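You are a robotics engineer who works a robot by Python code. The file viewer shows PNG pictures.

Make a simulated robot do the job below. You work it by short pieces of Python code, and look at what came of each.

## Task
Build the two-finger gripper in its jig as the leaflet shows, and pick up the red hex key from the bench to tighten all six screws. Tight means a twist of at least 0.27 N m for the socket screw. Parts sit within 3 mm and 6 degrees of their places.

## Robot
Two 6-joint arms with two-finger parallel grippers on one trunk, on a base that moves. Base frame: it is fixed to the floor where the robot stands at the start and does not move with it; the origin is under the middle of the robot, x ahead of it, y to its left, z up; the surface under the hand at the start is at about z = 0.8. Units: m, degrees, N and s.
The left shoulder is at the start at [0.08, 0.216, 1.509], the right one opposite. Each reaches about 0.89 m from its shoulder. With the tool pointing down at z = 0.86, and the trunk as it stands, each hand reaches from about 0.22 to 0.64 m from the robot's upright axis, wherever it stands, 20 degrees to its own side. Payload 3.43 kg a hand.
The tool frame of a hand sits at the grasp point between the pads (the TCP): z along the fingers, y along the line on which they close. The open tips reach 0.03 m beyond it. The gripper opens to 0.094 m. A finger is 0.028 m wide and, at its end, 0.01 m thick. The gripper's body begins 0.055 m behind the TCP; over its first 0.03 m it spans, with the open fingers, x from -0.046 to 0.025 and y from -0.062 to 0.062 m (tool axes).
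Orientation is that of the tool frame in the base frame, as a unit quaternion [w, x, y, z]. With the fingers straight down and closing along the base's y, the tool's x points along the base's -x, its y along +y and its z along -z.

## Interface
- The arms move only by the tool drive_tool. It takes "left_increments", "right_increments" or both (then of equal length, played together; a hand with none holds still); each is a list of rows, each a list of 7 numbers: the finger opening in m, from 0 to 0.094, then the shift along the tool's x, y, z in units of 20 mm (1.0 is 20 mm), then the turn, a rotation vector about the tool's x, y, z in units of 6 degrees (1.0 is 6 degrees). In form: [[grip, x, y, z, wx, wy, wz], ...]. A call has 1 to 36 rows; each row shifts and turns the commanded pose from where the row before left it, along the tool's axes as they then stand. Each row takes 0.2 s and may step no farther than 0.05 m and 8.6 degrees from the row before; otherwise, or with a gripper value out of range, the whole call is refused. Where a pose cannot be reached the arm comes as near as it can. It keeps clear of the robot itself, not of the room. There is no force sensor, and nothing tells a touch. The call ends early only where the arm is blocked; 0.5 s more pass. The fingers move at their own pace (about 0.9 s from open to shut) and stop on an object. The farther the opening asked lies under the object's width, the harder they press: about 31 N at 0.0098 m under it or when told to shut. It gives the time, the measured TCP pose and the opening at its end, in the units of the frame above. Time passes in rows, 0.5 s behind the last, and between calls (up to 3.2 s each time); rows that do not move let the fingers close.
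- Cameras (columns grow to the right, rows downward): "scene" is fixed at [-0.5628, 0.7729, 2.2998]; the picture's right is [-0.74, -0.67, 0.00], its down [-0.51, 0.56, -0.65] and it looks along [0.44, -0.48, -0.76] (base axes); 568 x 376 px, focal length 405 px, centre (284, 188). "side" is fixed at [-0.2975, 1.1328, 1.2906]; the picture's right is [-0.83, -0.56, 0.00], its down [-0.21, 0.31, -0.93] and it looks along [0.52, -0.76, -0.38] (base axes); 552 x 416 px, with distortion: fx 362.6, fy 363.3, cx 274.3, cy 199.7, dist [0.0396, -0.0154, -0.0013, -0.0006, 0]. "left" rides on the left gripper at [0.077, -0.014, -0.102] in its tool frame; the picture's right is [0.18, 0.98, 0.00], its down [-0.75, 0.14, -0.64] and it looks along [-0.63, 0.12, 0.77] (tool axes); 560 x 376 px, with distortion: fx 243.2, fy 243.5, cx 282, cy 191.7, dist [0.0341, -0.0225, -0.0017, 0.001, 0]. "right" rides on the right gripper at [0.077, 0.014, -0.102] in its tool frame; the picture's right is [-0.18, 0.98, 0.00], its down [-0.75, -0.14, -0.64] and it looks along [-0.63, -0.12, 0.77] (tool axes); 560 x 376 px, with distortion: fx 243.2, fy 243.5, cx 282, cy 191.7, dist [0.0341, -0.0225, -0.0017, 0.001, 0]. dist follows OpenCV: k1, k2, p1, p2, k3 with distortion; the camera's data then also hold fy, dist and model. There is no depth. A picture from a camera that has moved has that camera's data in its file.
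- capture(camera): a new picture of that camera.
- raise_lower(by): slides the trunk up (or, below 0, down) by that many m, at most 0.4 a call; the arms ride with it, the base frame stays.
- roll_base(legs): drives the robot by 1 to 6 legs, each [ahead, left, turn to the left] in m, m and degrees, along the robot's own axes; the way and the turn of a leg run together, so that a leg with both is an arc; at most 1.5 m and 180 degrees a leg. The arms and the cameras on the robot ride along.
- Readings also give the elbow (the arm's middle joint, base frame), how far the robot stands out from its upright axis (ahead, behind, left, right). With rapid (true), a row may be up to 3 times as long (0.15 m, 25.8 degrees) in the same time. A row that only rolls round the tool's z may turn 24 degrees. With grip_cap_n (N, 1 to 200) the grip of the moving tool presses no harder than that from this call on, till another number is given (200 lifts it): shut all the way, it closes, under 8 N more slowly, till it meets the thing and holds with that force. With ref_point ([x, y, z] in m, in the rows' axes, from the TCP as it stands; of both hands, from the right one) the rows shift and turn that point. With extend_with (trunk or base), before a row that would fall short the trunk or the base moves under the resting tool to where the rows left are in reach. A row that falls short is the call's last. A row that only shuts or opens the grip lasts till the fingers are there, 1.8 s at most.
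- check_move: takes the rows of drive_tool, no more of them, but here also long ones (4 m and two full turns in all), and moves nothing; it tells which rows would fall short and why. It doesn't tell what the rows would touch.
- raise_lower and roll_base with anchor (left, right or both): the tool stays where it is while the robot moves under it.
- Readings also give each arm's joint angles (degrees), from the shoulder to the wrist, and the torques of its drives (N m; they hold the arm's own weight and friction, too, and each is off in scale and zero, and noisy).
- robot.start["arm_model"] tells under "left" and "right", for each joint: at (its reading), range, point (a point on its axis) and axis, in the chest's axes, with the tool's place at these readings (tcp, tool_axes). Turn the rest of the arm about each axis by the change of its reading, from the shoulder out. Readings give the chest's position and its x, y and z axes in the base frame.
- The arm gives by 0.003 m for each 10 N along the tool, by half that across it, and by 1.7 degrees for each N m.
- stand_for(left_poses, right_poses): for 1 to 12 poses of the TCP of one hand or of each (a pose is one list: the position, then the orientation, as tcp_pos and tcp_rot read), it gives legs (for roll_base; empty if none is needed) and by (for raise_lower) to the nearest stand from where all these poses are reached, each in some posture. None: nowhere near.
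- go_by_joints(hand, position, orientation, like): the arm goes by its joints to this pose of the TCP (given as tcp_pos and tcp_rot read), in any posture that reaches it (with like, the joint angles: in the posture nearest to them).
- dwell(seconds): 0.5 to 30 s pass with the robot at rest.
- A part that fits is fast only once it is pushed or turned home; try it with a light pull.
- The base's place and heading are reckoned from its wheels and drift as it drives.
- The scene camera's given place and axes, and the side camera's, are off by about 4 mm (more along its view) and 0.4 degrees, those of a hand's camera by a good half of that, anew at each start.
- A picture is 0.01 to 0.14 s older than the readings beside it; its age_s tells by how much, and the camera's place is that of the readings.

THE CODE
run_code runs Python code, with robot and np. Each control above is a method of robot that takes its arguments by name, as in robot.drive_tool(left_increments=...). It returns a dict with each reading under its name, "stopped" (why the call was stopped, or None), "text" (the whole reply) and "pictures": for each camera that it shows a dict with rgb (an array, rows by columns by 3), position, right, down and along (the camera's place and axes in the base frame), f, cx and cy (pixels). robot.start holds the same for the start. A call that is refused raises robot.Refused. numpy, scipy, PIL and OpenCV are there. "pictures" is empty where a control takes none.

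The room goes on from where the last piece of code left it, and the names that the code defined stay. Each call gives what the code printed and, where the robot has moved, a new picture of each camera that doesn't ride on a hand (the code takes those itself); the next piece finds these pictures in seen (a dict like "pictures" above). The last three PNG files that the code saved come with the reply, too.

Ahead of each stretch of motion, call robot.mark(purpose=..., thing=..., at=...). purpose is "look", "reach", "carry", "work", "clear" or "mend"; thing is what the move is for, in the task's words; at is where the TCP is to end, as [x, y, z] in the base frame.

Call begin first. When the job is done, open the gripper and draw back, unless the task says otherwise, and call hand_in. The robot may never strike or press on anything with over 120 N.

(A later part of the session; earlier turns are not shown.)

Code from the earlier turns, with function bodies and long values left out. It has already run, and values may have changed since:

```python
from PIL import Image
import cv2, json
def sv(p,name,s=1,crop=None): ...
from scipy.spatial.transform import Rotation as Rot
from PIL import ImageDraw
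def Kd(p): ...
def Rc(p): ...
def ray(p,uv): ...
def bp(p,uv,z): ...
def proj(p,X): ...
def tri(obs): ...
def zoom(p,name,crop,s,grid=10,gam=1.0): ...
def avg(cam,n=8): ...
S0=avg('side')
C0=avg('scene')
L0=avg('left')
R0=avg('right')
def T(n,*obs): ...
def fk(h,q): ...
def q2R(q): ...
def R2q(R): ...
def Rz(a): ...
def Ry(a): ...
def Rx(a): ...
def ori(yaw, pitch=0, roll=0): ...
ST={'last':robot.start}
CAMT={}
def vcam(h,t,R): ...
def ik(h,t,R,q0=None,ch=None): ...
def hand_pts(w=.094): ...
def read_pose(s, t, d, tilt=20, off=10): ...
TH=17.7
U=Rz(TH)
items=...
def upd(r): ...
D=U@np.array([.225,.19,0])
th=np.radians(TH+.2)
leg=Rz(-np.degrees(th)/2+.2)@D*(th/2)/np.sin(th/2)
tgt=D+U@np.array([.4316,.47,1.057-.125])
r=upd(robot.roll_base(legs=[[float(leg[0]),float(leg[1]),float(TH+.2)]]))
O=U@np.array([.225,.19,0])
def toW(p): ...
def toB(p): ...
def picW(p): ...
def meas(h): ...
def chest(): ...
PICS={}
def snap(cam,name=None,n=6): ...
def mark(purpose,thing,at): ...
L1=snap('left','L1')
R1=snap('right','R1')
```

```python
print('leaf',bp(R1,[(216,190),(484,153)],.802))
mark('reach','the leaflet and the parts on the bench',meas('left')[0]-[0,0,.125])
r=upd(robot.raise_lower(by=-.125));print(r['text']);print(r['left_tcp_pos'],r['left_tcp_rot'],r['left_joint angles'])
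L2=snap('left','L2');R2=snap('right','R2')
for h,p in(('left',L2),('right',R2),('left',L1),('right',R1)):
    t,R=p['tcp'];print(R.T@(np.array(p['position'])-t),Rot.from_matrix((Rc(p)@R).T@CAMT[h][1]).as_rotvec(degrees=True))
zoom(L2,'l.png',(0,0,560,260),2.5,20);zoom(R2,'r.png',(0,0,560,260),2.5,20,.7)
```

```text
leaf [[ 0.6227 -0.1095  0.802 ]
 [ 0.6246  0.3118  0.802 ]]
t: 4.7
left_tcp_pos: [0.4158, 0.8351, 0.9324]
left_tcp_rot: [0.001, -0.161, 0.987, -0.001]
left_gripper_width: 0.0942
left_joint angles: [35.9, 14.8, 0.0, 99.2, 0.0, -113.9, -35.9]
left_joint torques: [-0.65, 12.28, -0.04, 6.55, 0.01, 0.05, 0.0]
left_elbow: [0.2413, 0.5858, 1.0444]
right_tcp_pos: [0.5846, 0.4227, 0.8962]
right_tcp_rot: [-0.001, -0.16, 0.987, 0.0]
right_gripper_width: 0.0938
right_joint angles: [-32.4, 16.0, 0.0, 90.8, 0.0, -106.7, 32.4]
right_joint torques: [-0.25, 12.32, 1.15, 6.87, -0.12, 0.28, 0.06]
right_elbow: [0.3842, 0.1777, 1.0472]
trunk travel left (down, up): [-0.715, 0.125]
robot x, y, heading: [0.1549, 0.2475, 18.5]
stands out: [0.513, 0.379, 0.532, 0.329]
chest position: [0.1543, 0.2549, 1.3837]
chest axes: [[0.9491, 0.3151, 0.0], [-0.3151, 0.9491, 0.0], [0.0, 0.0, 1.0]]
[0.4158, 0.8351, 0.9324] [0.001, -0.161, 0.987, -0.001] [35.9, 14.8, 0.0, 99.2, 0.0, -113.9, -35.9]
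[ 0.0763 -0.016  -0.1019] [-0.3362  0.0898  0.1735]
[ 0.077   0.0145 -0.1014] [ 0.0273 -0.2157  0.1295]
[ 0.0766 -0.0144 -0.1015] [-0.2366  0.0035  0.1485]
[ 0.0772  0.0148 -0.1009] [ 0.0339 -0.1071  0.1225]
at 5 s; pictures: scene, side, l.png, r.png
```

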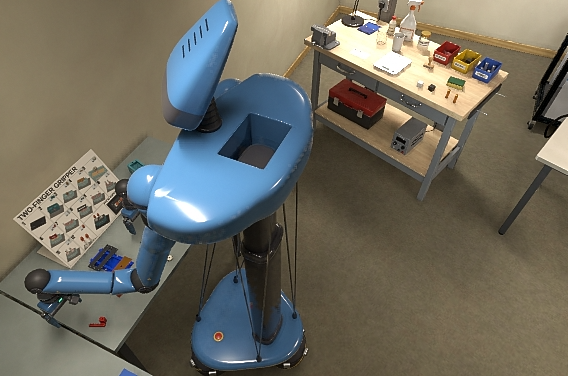

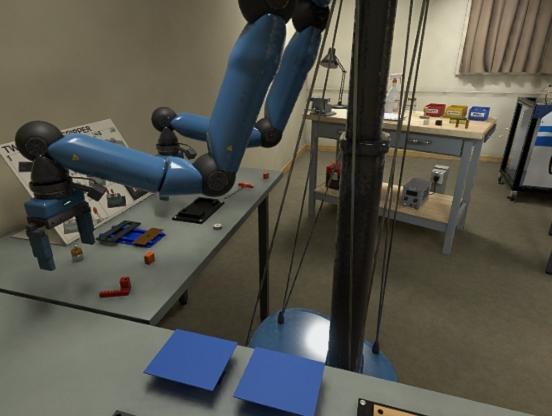

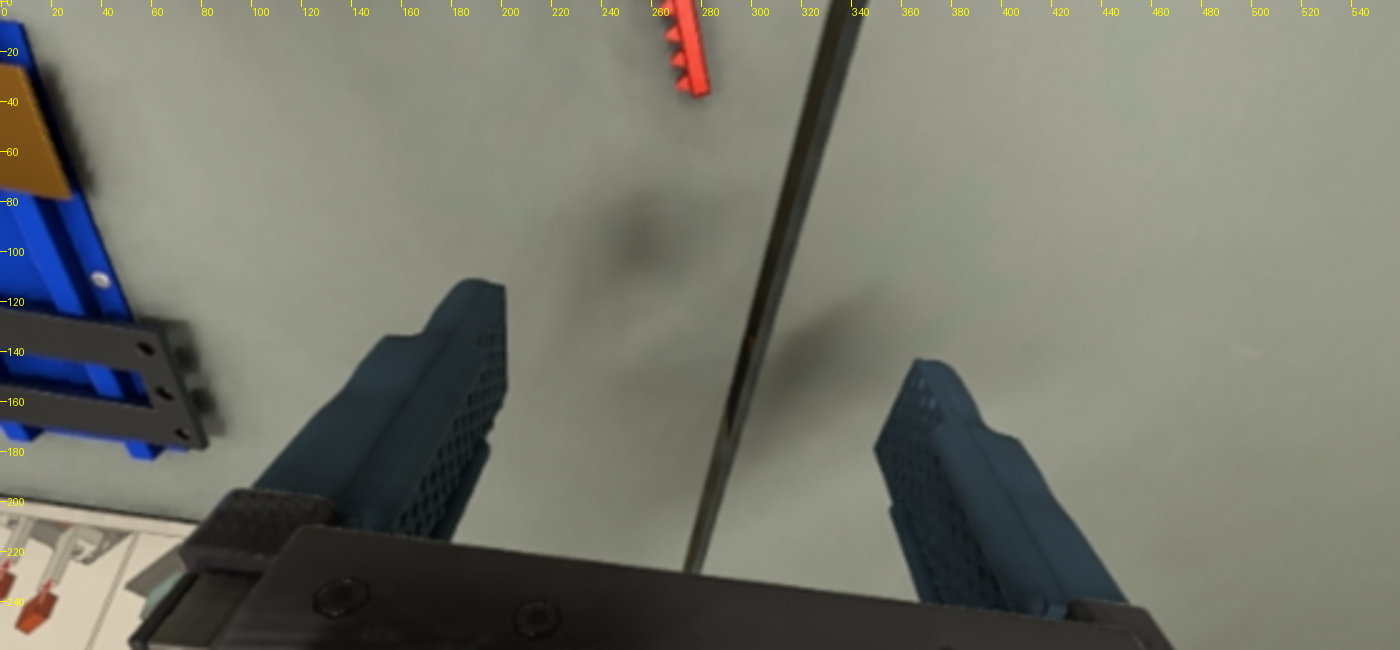

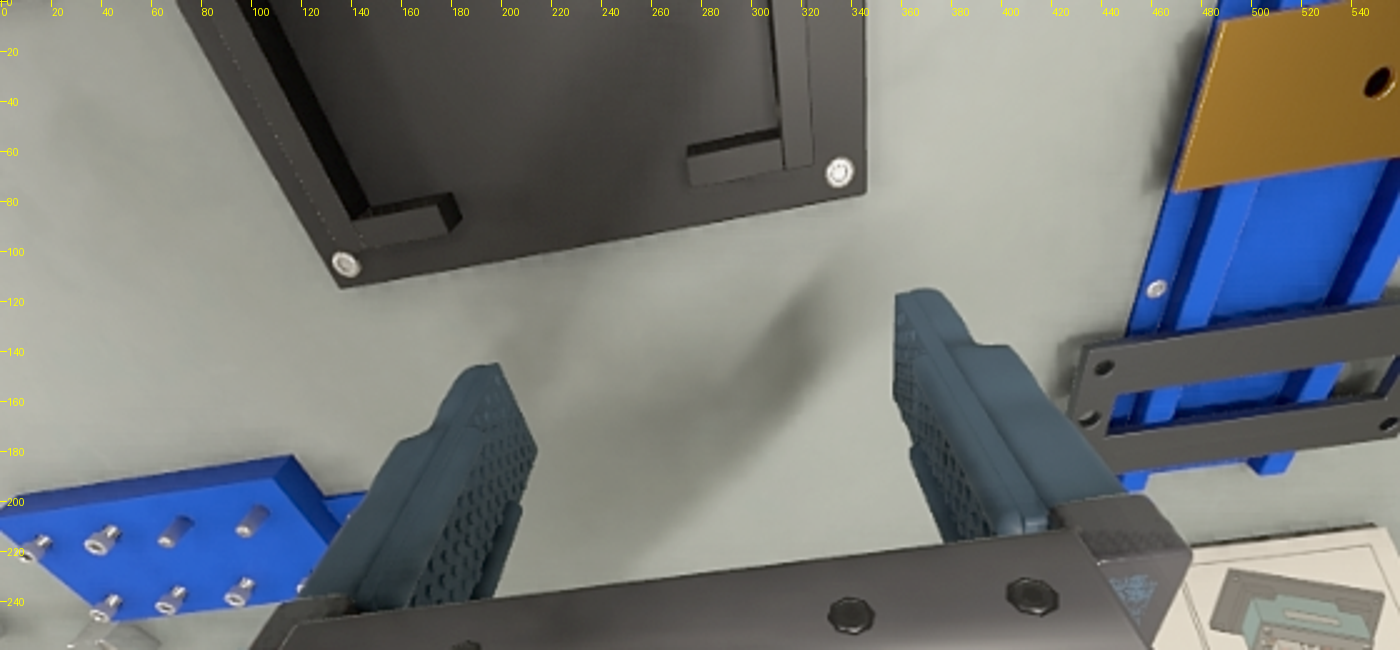

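```python
from scipy.spatial.transform import Slerp
def orth(R):
    a,_,b=np.linalg.svd(R);return a@b
MOUNT={'left':np.array([.077,-.014,-.102]),'right':np.array([.077,.014,-.102])}
def nominal_cam(h):
    m=MOUNT[h];M=CAMT[h][1];return M
CMD={h:[*meas(h),0.094] for h in('left','right')}
def wp(p,R=None,g=None,v=.04,w=7.,r=.03): return dict(p=np.array(p,float),R=R,g=g,v=v,w=w,r=r)
def plan(h,wps,start=None,acc=.45):
    p0,R0_,g0=start if start is not None else CMD[h]
    P=[np.array(p0)];Rs=[R0_];G=[g0]
    for a in wps:
        P.append(a['p']);Rs.append(Rs[-1] if a['R'] is None else a['R']);G.append(G[-1] if a['g'] is None else a['g'])
    n=len(wps)
    def lin(i,f):
        return P[i]+(P[i+1]-P[i])*f,Rs[i]@Rot.from_rotvec(Rot.from_matrix(Rs[i].T@Rs[i+1]).as_rotvec()*f).as_matrix()
    def mix(a,b,f): return a[0]+(b[0]-a[0])*f,a[1]@Rot.from_rotvec(Rot.from_matrix(a[1].T@b[1]).as_rotvec()*f).as_matrix()
    Ls=[np.linalg.norm(P[i+1]-P[i]) for i in range(n)]
    fin=[0]*n;fout=[0]*n
    for i in range(n-1):
        r=wps[i]['r']
        if r>0 and Ls[i]>1e-4 and Ls[i+1]>1e-4:
            fout[i]=min(.5,r/Ls[i]);fin[i+1]=min(.5,r/Ls[i+1])
    D=[(P[0],Rs[0],0)]
    for i in range(n):
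        for f in np.linspace(fin[i],1-fout[i],41)[1:]:D.append((*lin(i,f),i))
        if fout[i]>0:
            a=lin(i,1-fout[i]);b=lin(i,1);c=lin(i+1,fin[i+1])
            for f in np.linspace(0,1,21)[1:]:D.append((*mix(mix(a,b,f),mix(b,c,f),f),i if f<=.5 else i+1))
    ds=[];vm=[]
    for a,b in zip(D[:-1],D[1:]):
        dp=np.linalg.norm(b[0]-a[0]);rv=Rot.from_matrix(a[1].T@b[1]).as_rotvec(degrees=True);da=np.linalg.norm(rv)
        s=max(dp/.04,da/7.,1e-7);w=wps[b[2]]
        ds.append(s);vm.append(s/max(dp/w['v'],da/w['w'],1e-7))
    ds=np.array(ds);v=np.r_[0,np.minimum(vm[:-1],vm[1:]),0]
    for i in range(len(ds)):v[i+1]=min(v[i+1],np.sqrt(v[i]**2+2*acc*ds[i]))
    for i in range(len(ds))[::-1]:v[i]=min(v[i],np.sqrt(v[i+1]**2+2*acc*ds[i]))
    tt=np.r_[0,np.cumsum(2*ds/(v[:-1]+v[1:]+1e-12))]
    N=max(1,int(np.ceil(tt[-1]-1e-3)));out=[]
    for k in range(1,N+1):
        t=tt[-1]*k/N;i=min(max(np.searchsorted(tt,t),1),len(tt)-1);f=(t-tt[i-1])/max(tt[i]-tt[i-1],1e-12)
        p,R=mix(D[i-1],D[i],min(f,1));out.append([p,R,G[D[i][2]+1]])
    return out
def torows(start,poses):
    rows=[];p,R=start[0],start[1]
    for q,Q,g in poses:
        rows.append([float(g)]+(R.T@(q-p)/.02).tolist()+(Rot.from_matrix(R.T@Q).as_rotvec(degrees=True)/6).tolist());p,R=q,Q
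    return rows
def ikcheck(h,poses,show=False):
    q=ST['last'][h+'_joint angles'];worst=0;Q=[]
    for p,R,g in poses:
        q,e=ik(h,p,R,q);worst=max(worst,e);Q.append(q)
    Q=np.array(Q)
    if show or worst>1.5:print(h,'ik worst',round(worst,1),'qmin',Q.min(0).round(),'qmax',Q.max(0).round())
    return worst
def campose(h,p=None):
    p=p or picW(robot.capture(camera=h)['pictures'][h])
    R=orth(Rc(p).T@CAMT[h][1]);return np.array(p['position'])-R@MOUNT[h],R
def report(h):
    p,R=meas(h);c=CMD[h];pc,Rc_=campose(h)
    print(h,'t',ST['last']['t'],'at',p.round(4),'err mm',((p-c[0])*1e3).round(1),'cam err',((pc-c[0])*1e3).round(1),'rot',Rot.from_matrix(Rc_@c[1].T).as_rotvec(degrees=True).round(2),'grip',ST['last'][h+'_gripper_width'])
def play(left=None,right=None,check=True,quiet=False,**kw):
    PS={h:list(x) for h,x in(('left',left),('right',right)) if x}
    if check:
        for h in PS:
            if ikcheck(h,PS[h])>6: raise RuntimeError('ik')
    N=max(len(x) for x in PS.values())
    for h in PS:PS[h]+= [PS[h][-1]]*(N-len(PS[h]))
    nch=-(-N//36);sz=-(-N//nch)
    for k in range(0,N,sz):
        a={h+'_increments':torows(CMD[h],PS[h][k:k+sz]) for h in PS}
        r=upd(robot.drive_tool(**a,**kw))
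        for h in PS:CMD[h]=list(PS[h][min(k+sz,N)-1])
        if r.get('stopped'):
            print(r['text'])
            for h in PS:report(h);CMD[h]=[*meas(h),CMD[h][2]]
            raise RuntimeError('stopped')
    if not quiet:
        for h in PS:report(h)
    return r
def go(h,*wps,**kw): return play(**{h:plan(h,wps)},**kw)
BR=np.array([.6227,-.1095,.802]);ex=np.array([0,-1.,0]);BL=BR-.42*ex
ey=np.array([.145,0,.27]);ey/=np.linalg.norm(ey);en=np.cross(ex,ey)
p,R=read_pose(.21,.222,.2,20,6);print(p)
pl=plan('left',[wp(p-[.08,-.08,.02],ori(0,30),r=.08),wp(p,R)])
pr=plan('right',[wp([.5,-.1,.925],ori(0),r=.08),wp([.555,-.215,.93],ori(0))])
print(len(pl),len(pr));ikcheck('left',pl,1);ikcheck('right',pr,1)
print(min(((a+hand_pts()@b.T-BL)@en).min() for a,b,g in pl))
print(robot.check_move(left_increments=torows(CMD['left'],pl))['text'])
print(robot.check_move(right_increments=torows(CMD['right'],pr))['text'])
```

```text
[0.6871 0.1009 1.0878]
15 9
left ik worst 0.0 qmin [ -15.   13.    0.   96.  -10. -114.  -35.] qmax [ 35.  29.   0. 113.   4. -85.   3.]
right ik worst 0.0 qmin [ -31.   14.    0.   90.   -0. -112.   -1.] qmax [   1.   21.    0.   97.    0. -107.   31.]
0.042077007244210485
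every row is in reach
every row is in reach
at 5 s; pictures: scene, side
```

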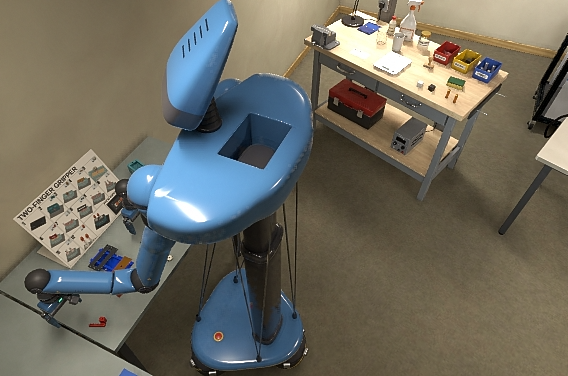

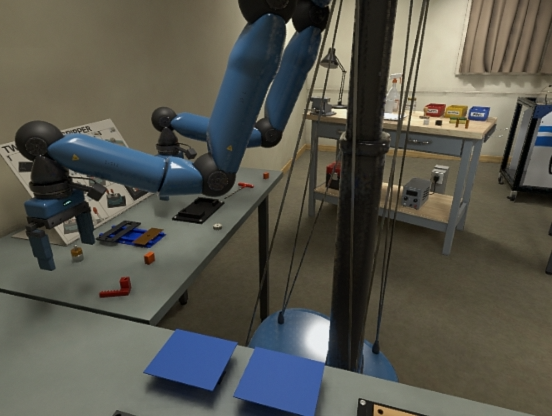

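```python
v=ray(R1,(528,259))[0];X=R1['position']+v*(.3118-R1['position'][1])/v[1];print(X,np.degrees(np.arctan2(X[2]-.802,X[0]-.6246)),np.degrees(np.arctan2(ey[2],ey[0])))
assert abs((X-BL)@en)<.01
mark('look','the leaflet',p)
play(left=pl,right=pr)
def rect(p,name,s0,s1,t0,t1,ppm=3500,sharp=True):
    W=int((s1-s0)*ppm);H=int((t1-t0)*ppm)
    s,t=np.meshgrid(np.linspace(s0,s1,W),np.linspace(t1,t0,H))
    uv=proj(p,BL+s.reshape(-1,1)*ex+t.reshape(-1,1)*ey).astype(np.float32).reshape(H,W,2)
    a=p['rgb'].astype(np.float32)
    if sharp:a=a+1.2*(a-cv2.GaussianBlur(a,(0,0),1.0))
    im=np.clip(cv2.remap(a,uv[...,0],uv[...,1],cv2.INTER_LANCZOS4),0,255).astype(np.uint8)
    Image.fromarray(im).save(name)
L3=snap('left','L3',12);R3=snap('right','R3')
rect(L3,'a.png',-.01,.22,.16,.3,6000);rect(L3,'b.png',.2,.43,.16,.3,6000);zoom(R3,'r.png',(0,0,560,260),2.5,20,.8)
```

```text
[0.7021 0.3118 0.936 ] 59.97111103350695 61.76255446183274
left t 8.0 at [0.6873 0.0993 1.0883] err mm [ 0.2 -1.6  0.5] cam err [ 0.6 -2.3 -0.2] rot [ 0.12  0.22 -0.24] grip 0.0942
right t 8.0 at [ 0.554  -0.2144  0.9278] err mm [-1.   0.6 -2.2] cam err [-1.   0.6 -1.1] rot [ 0.07 -0.01  0.15] grip 0.0938
at 8 s; pictures: scene, side, a.png, b.png, r.png
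```

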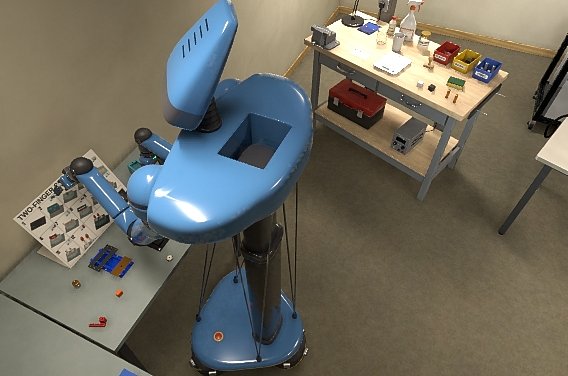

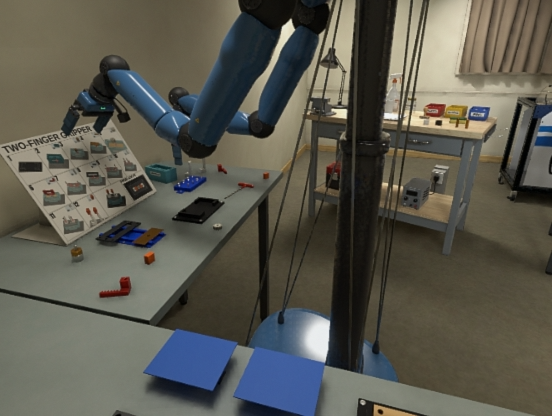

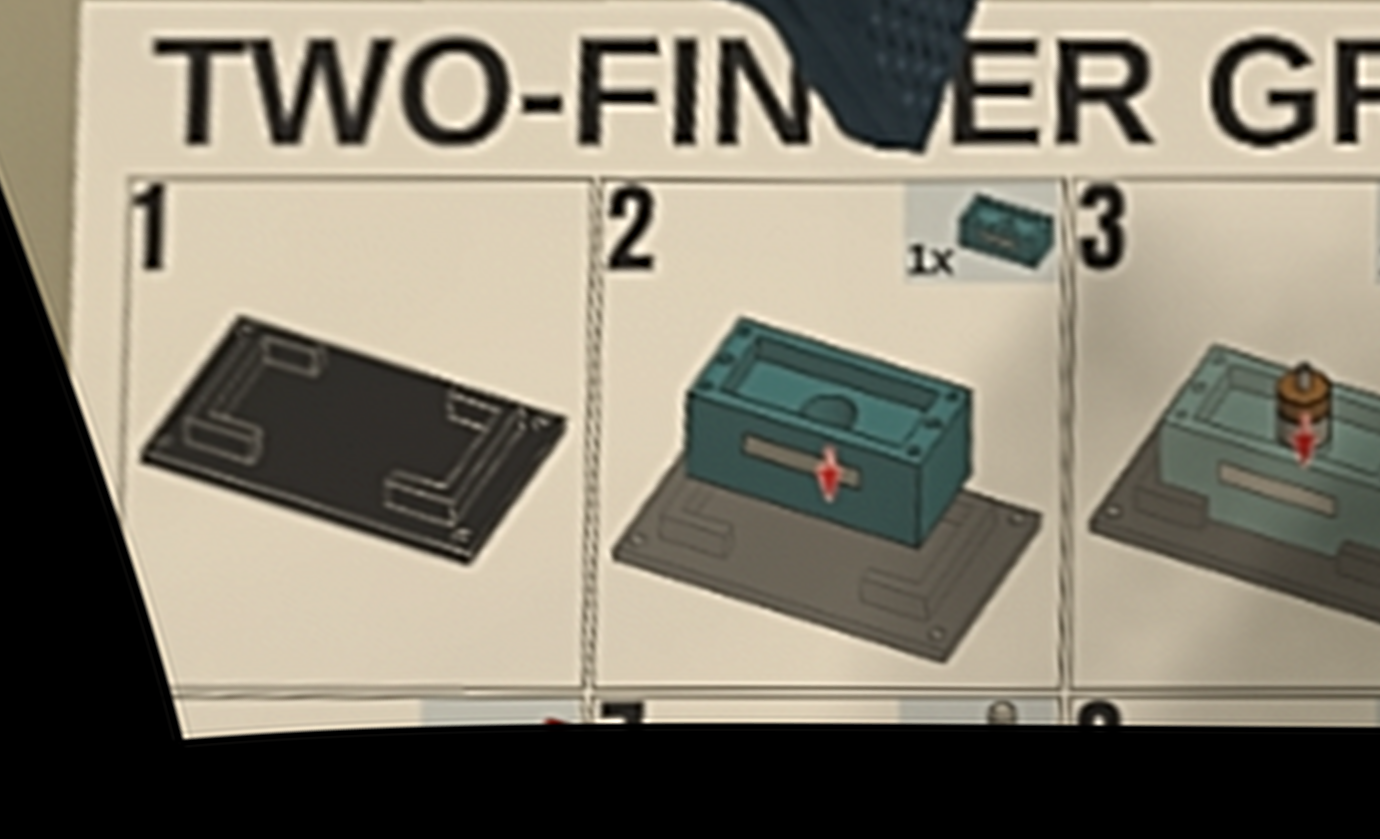

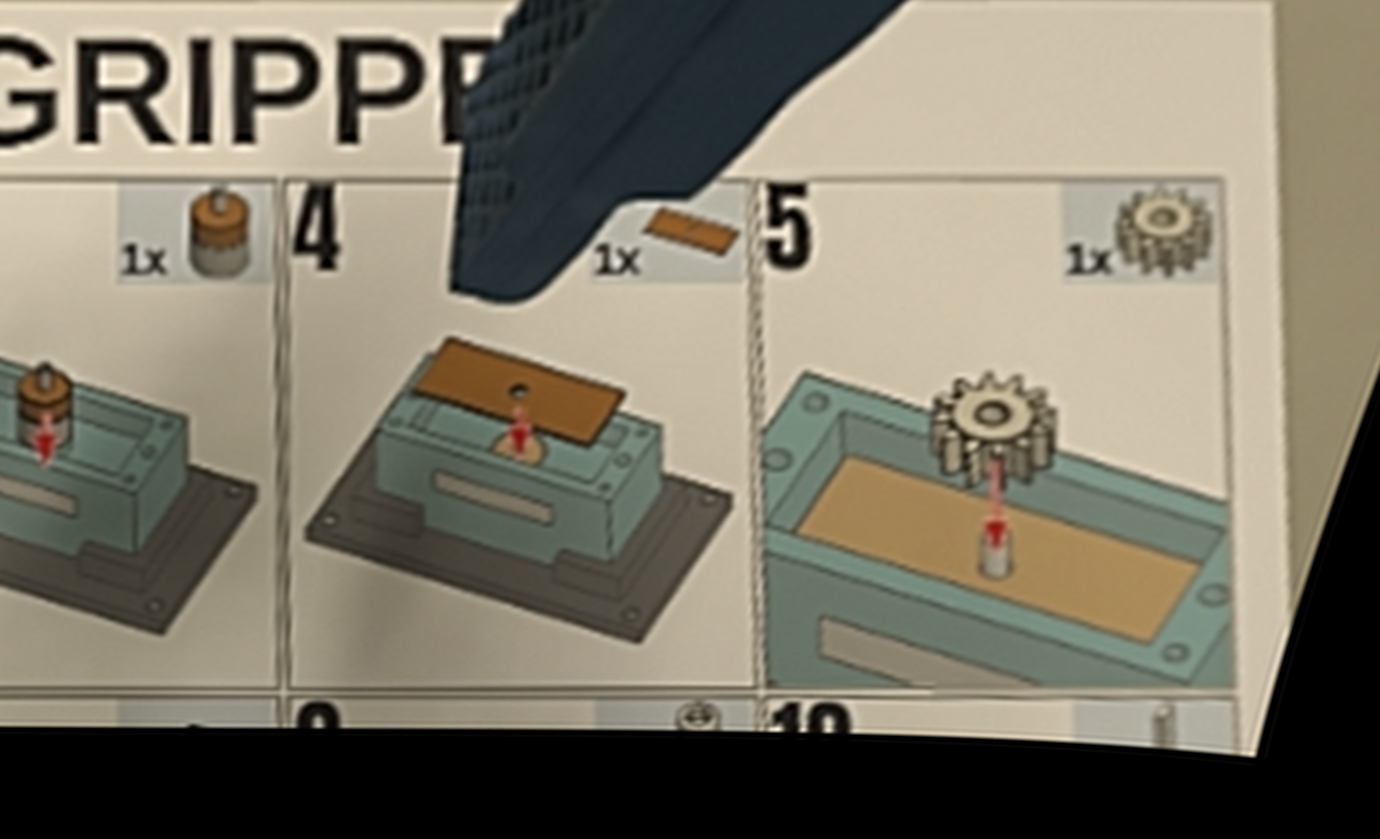

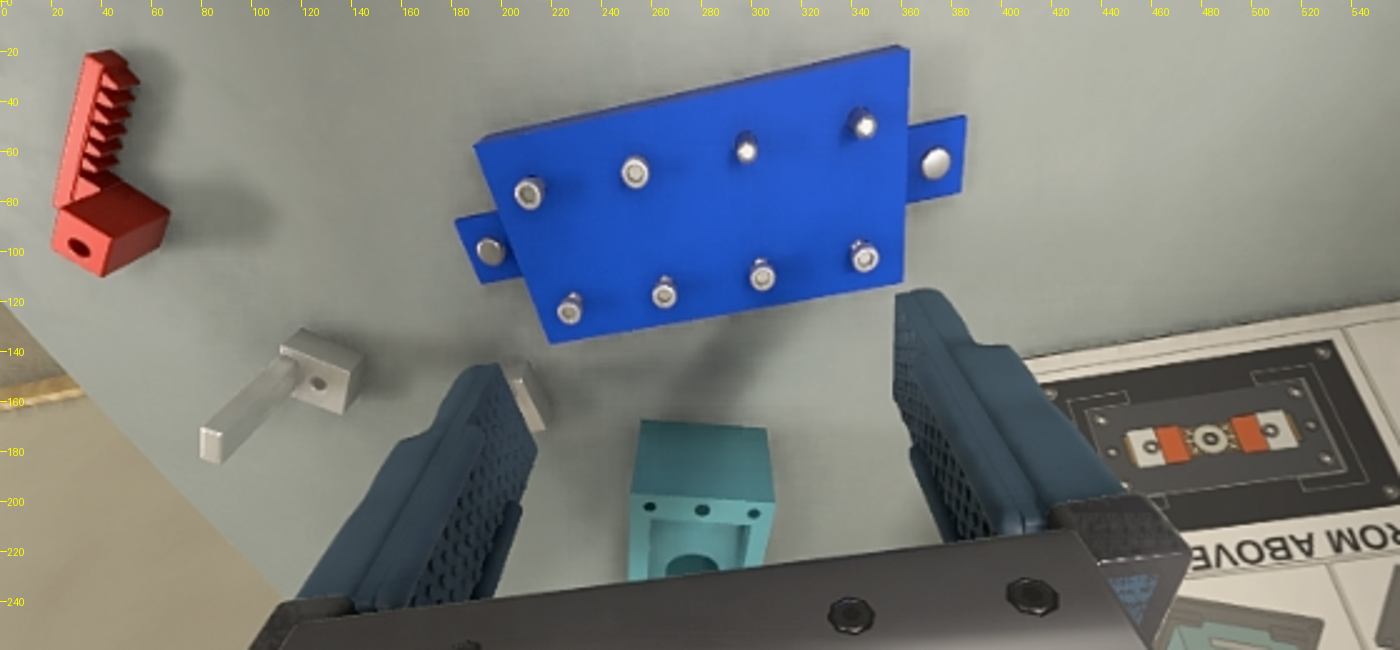

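```python
p,R=read_pose(.21,.136,.195,20,6)
mark('look','the leaflet',p)
go('left',wp(p,R))
L4=snap('left','L4',12)
rect(L4,'a.png',0,.17,.09,.19,8000);rect(L4,'b.png',.165,.335,.09,.19,8000);rect(L4,'c.png',.25,.42,.09,.19,8000)
```

```text
left t 9.5 at [0.651  0.099  1.0088] err mm [ 0.5 -1.9 -0.4] cam err [-0.9 -3.  -2.1] rot [ 0.15  0.28 -0.24] grip 0.0942
at 10 s; pictures: scene, side, a.png, b.png, c.png
```

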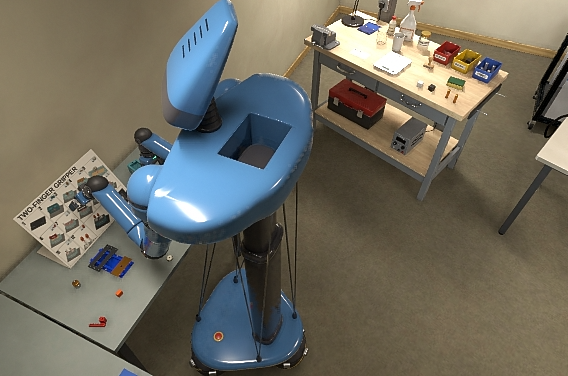

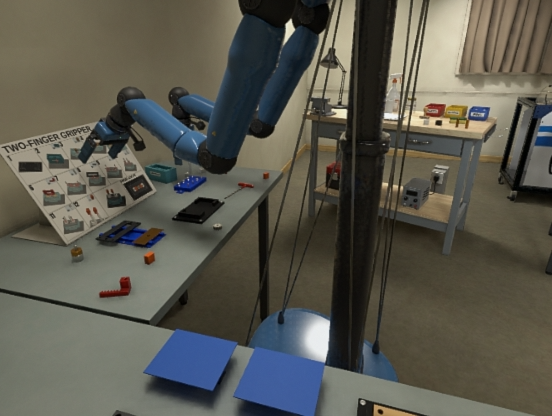

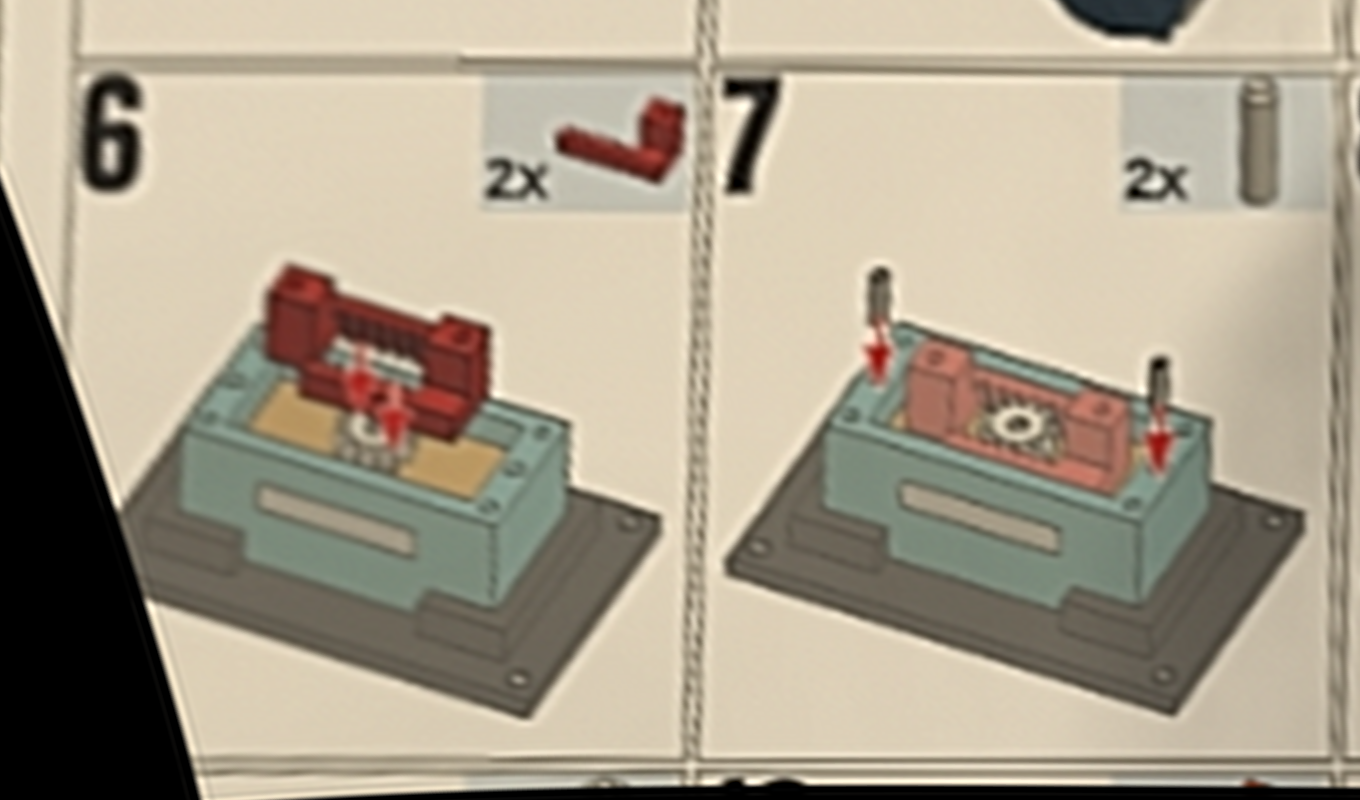

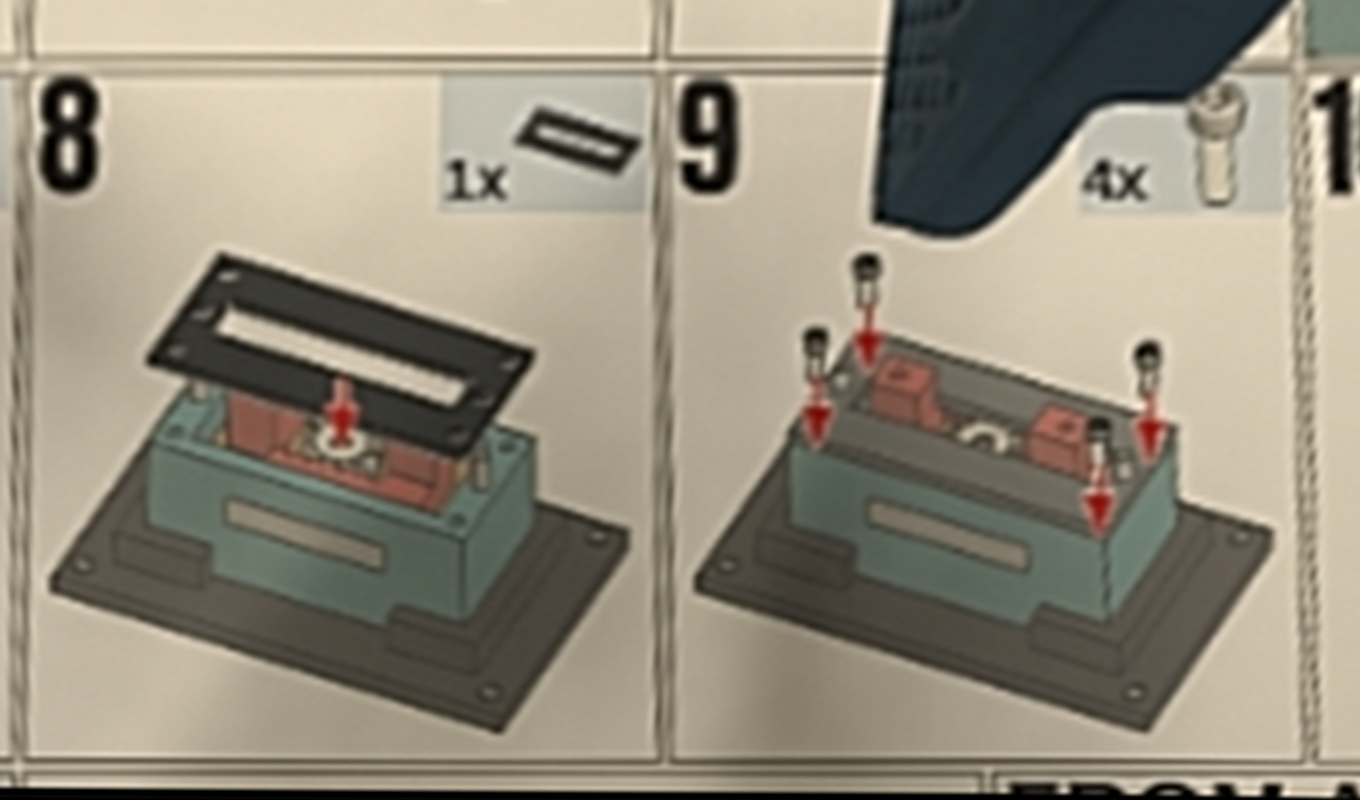

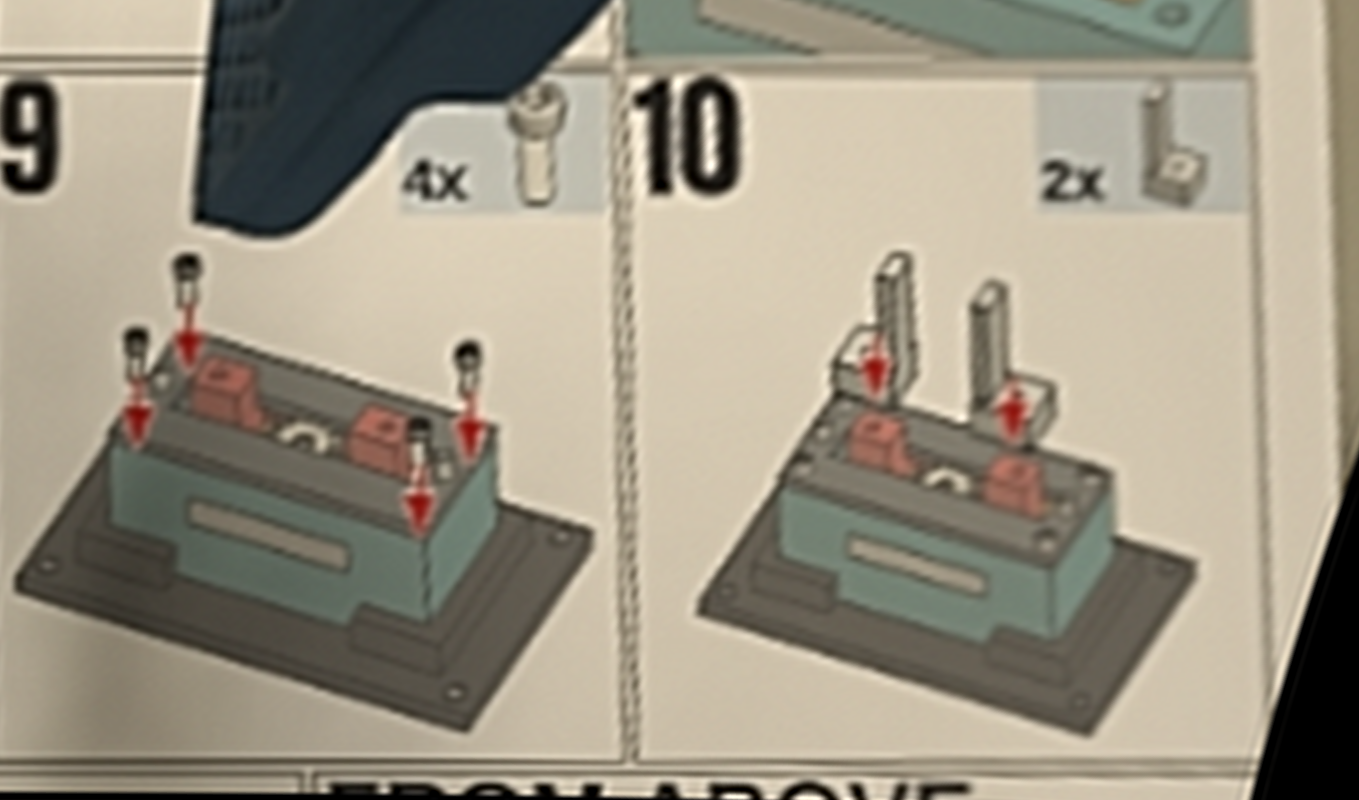

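```python
p,R=read_pose(.215,.05,.19,20,6)
print(p,(p+hand_pts()@R.T)[:,2].min())
mark('look','the leaflet',p)
go('left',wp(p,R))
L5=snap('left','L5',12)
rect(L5,'a.png',0,.17,.0,.1,8000);rect(L5,'b.png',.165,.3,.0,.1,9000);rect(L5,'c.png',.28,.42,.0,.1,10000)
```

```text
[0.6141 0.0959 0.9306] 0.8920032614984396
left t 11.0 at [0.6139 0.0942 0.9291] err mm [-0.1 -1.7 -1.5] cam err [ 0.1 -2.3 -4.7] rot [ 0.17  0.22 -0.22] grip 0.0942
at 11 s; pictures: scene, side, a.png, b.png, c.png
```

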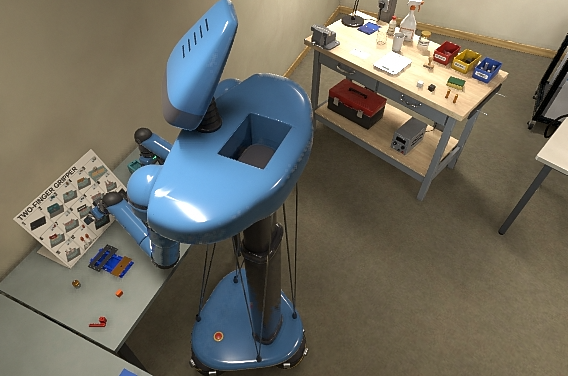

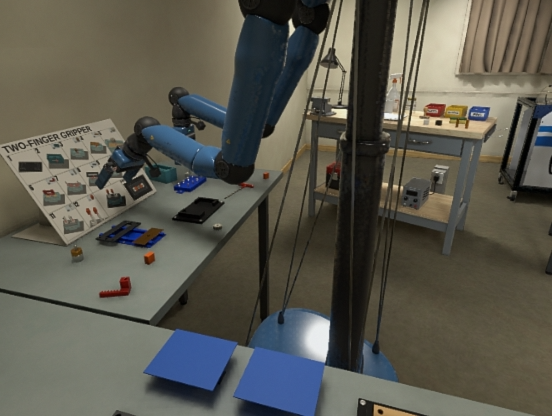

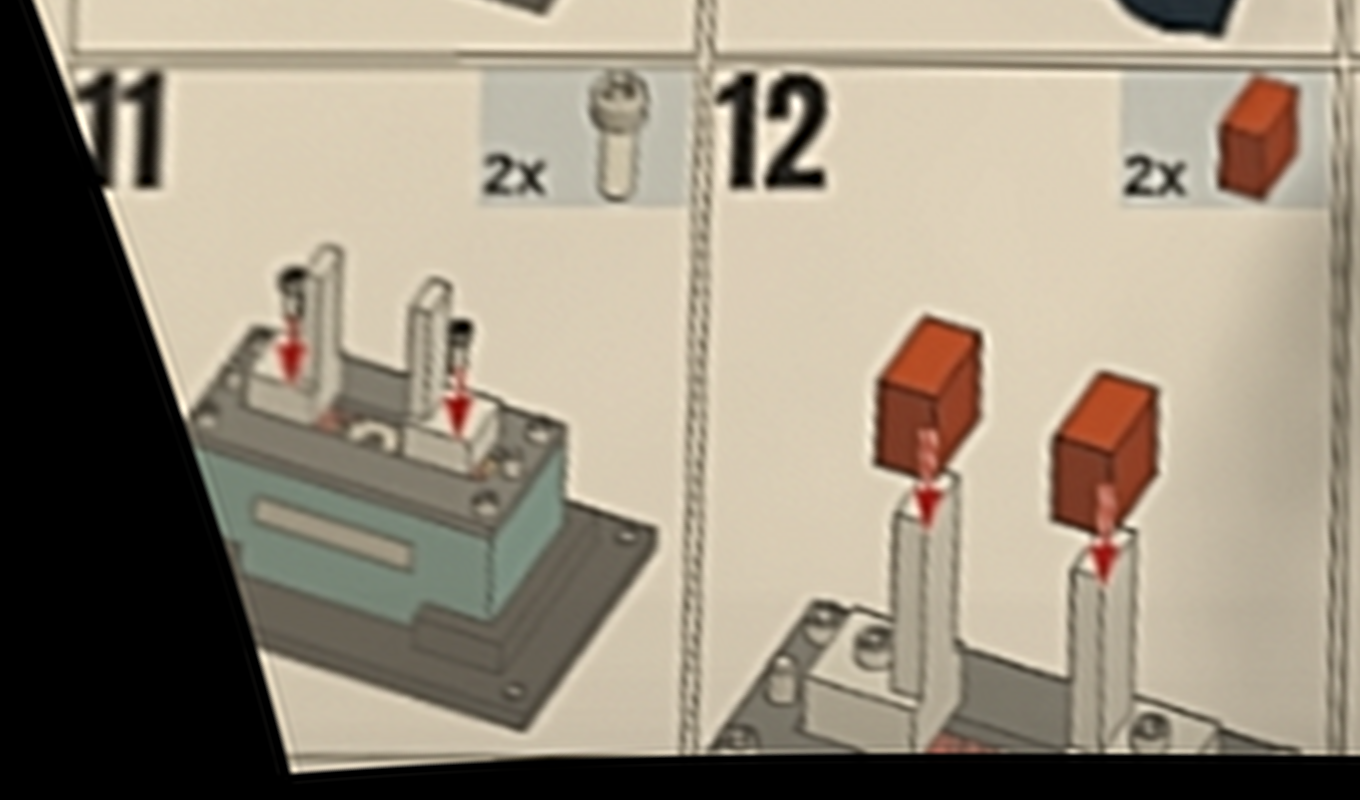

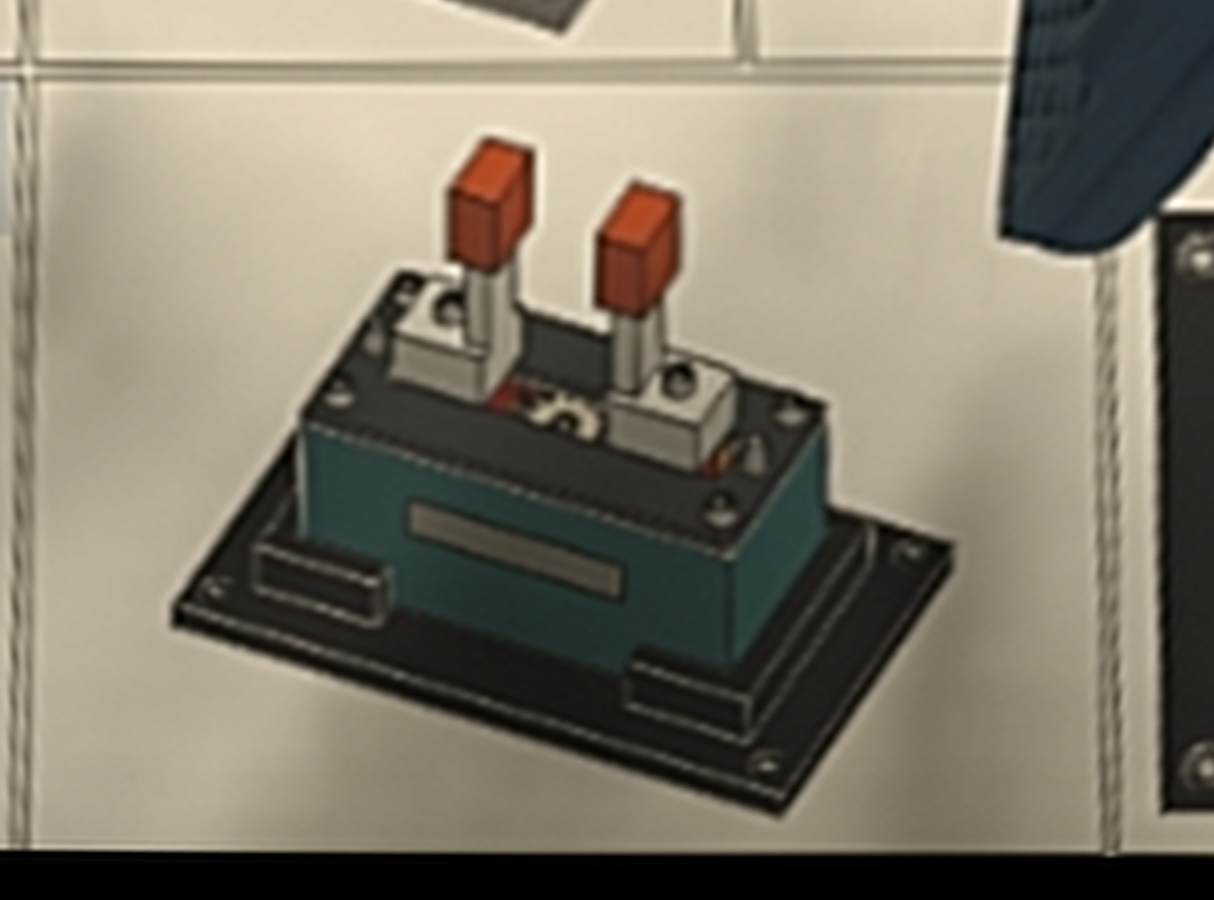

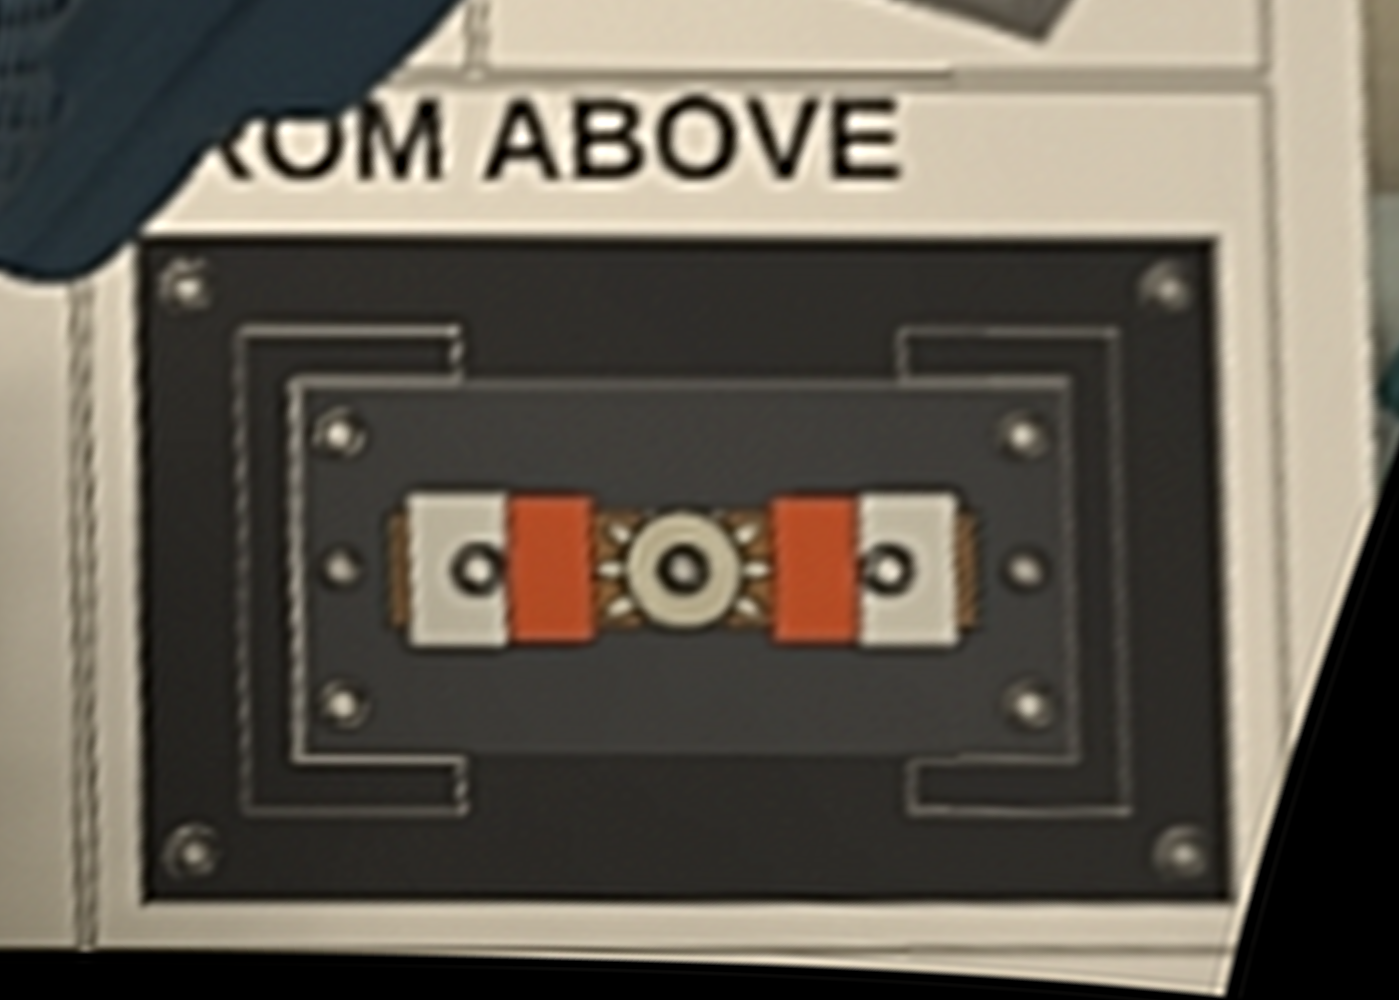

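```python
print(ST['last']['text'])
for i in range(2):
    p=robot.capture(camera='left')['pictures']['left'];print(p['position'],p['along'],p['age_s'])
print(toB(L5['position']))
r=upd(robot.dwell(seconds=.5));print(r['text'])
report('left');report('right')
for h in('left','right'):
    c,A=chest();p,R,_=fk(h,r[h+'_joint angles']);print((c+A@p-CMD[h][0])*1e3)
```

```text
t: 11.0
left_tcp_pos: [0.7128, 0.5258, 0.9291]
left_tcp_rot: [0.345, -0.057, 0.933, 0.088]
left_gripper_width: 0.0942
left_joint angles: [-18.2, 10.6, 0.0, 94.7, -12.7, -65.6, 7.7]
left_joint torques: [-0.74, 13.1, 0.0, 7.73, -0.29, 0.85, -0.04]
left_elbow: [0.268, 0.4834, 1.034]
right_tcp_pos: [0.7496, 0.2136, 0.9278]
right_tcp_rot: [-0.001, -0.155, 0.988, 0.0]
right_gripper_width: 0.0938
right_joint angles: [1.2, 20.4, 0.0, 90.1, 0.0, -110.6, -0.7]
right_joint torques: [0.03, 14.54, 0.53, 6.43, -0.23, 0.18, 0.08]
right_elbow: [0.4574, 0.1206, 1.0579]
left joints allow a turn about the tool's z of: [180.0, -160.0]
trunk travel left (down, up): [-0.715, 0.125]
robot x, y, heading: [0.1549, 0.2475, 18.5]
stands out: [0.653, 0.379, 0.371, 0.329]
chest position: [0.1546, 0.2549, 1.3837]
chest axes: [[0.9491, 0.3151, -0.0002], [-0.3151, 0.9491, 0.0], [0.0002, 0.0, 1.0]]
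[0.5927 0.4875 0.9501] [ 0.9433  0.2976 -0.1471] 0.115
[0.5927 0.4875 0.9501] [ 0.9433  0.2976 -0.1471] 0.115
[0.5927 0.4875 0.9501]
t: 11.5
left_tcp_pos: [0.713, 0.5259, 0.9294]
left_tcp_rot: [0.343, -0.056, 0.933, 0.088]
left_gripper_width: 0.0942
left_joint angles: [-18.1, 10.6, 0.0, 94.7, -12.6, -65.6, 7.7]
left_joint torques: [-0.44, 12.86, -0.17, 7.74, -0.2, 0.72, -0.01]
left_elbow: [0.268, 0.4834, 1.034]
right_tcp_pos: [0.7495, 0.2136, 0.9277]
right_tcp_rot: [-0.001, -0.155, 0.988, 0.0]
right_gripper_width: 0.0938
right_joint angles: [1.2, 20.4, 0.0, 90.2, 0.0, -110.6, -0.7]
right_joint torques: [-0.31, 14.27, 0.72, 6.87, -0.21, 0.21, 0.07]
right_elbow: [0.4574, 0.1206, 1.0579]
trunk travel left (down, up): [-0.715, 0.125]
robot x, y, heading: [0.1549, 0.2475, 18.5]
stands out: [0.653, 0.379, 0.371, 0.329]
chest position: [0.1546, 0.2549, 1.3837]
chest axes: [[0.9491, 0.3151, -0.0002], [-0.3151, 0.9491, 0.0], [0.0002, 0.0, 1.0]]
left t 11.5 at [0.6141 0.0942 0.9294] err mm [ 0.1 -1.7 -1.2] cam err [ 0.3 -2.3 -4.6] rot [ 0.17  0.24 -0.23] grip 0.0942
right t 11.5 at [ 0.554  -0.2144  0.9277] err mm [-1.   0.6 -2.3] cam err [-1.   0.6 -1.1] rot [ 0.07 -0.01  0.15] grip 0.0938
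[-1.2161  0.8225 -1.4012]
[-1.7349  1.678  -0.8065]
at 11 s; pictures: scene, side
```

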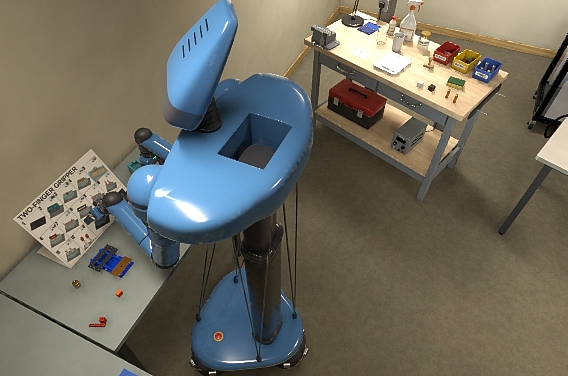

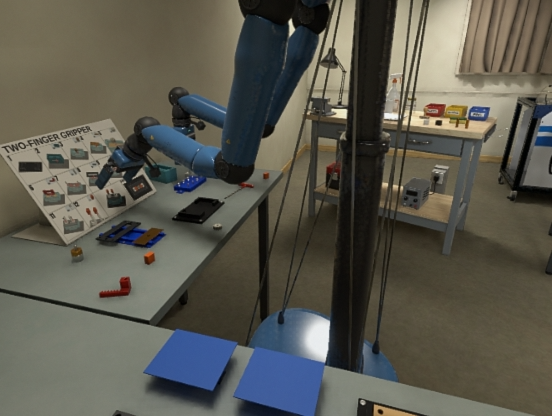

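```python
def show(p,name,crop,s,lines=(),pts=(),gam=1.,grid=10,sharp=0,stretch=False):
    a=p['rgb'].astype(np.float32)
    if sharp:a=np.clip(a+sharp*(a-cv2.GaussianBlur(a,(0,0),1.0)),0,255)
    crop=tuple(int(round(c)) for c in crop)
    if stretch:
        sub=a[max(crop[1],0):crop[3],max(crop[0],0):crop[2]];lo,hi=np.percentile(sub,[.3,99.7]);a=np.clip((a-lo)/(hi-lo),0,1)*255
    a=((a/255)**gam*255).astype(np.uint8)
    im=Image.fromarray(a).crop(crop);im=im.resize((int(im.width*s),int(im.height*s)),Image.BICUBIC)
    d=ImageDraw.Draw(im)
    f=lambda uv:((uv[0]-crop[0]+.5)*s,(uv[1]-crop[1]+.5)*s)
    if grid:
        for u in range(-(-crop[0]//grid)*grid,crop[2],grid):
            x=f((u,0))[0];d.line([x,0,x,6],fill=(255,255,0));d.text((x+1,6),str(u),fill=(255,255,0))
        for v in range(-(-crop[1]//grid)*grid,crop[3],grid):
            y=f((0,v))[1];d.line([0,y,6,y],fill=(255,255,0));d.text((7,y-5),str(v),fill=(255,255,0))
    for L in lines:
        col=(255,0,255)
        if isinstance(L,tuple):L,col=L
        L=np.array(L,float)
        if L.shape[1]==3:
            L=np.vstack([np.linspace(a_,b_,6) for a_,b_ in zip(L[:-1],L[1:])]);L=proj(p,L)
        d.line([f(x) for x in L],fill=col,width=1)
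    for X in pts:
        X=np.array(X,float);x,y=f(proj(p,X) if len(X)==3 else X)
        d.line([x-5,y,x+5,y],fill=(0,255,0));d.line([x,y-5,x,y+5],fill=(0,255,0))
    if name:im.save(name)
    return im
def tile(name,ims,cols=2):
    w=max(i.width for i in ims);h=max(i.height for i in ims);rows=-(-len(ims)//cols)
    o=Image.new('RGB',(w*cols,h*rows))
    for k,i in enumerate(ims):o.paste(i,((k%cols)*w,(k//cols)*h))
    o.save(name)
def toolcam(p):
    h=p['cam'];q=dict(p);q['position']=MOUNT[h];q['right'],q['down'],q['along']=CAMT[h][1];return q
def fing(w):
    L=[]
    for s in(-1,1):
        y=s*w/2;L.append([[.014,y,-.03],[.014,y,.03],[-.014,y,.03],[-.014,y,-.03]]);L.append([[.014,y,.03],[.014,y+s*.01,.03],[.014,y+s*.01,0]])
    return L
for nm,p in(('l',L2),('r',R2)):
    q=toolcam(p)
    tile(nm+'.png',[show(q,None,(130,100,230,230),7,fing(.094),gam=.55,sharp=.8),show(q,None,(335,100,435,230),7,fing(.094),gam=.55,sharp=.8)])
```

```text
at 11 s; pictures: l.png, r.png
```

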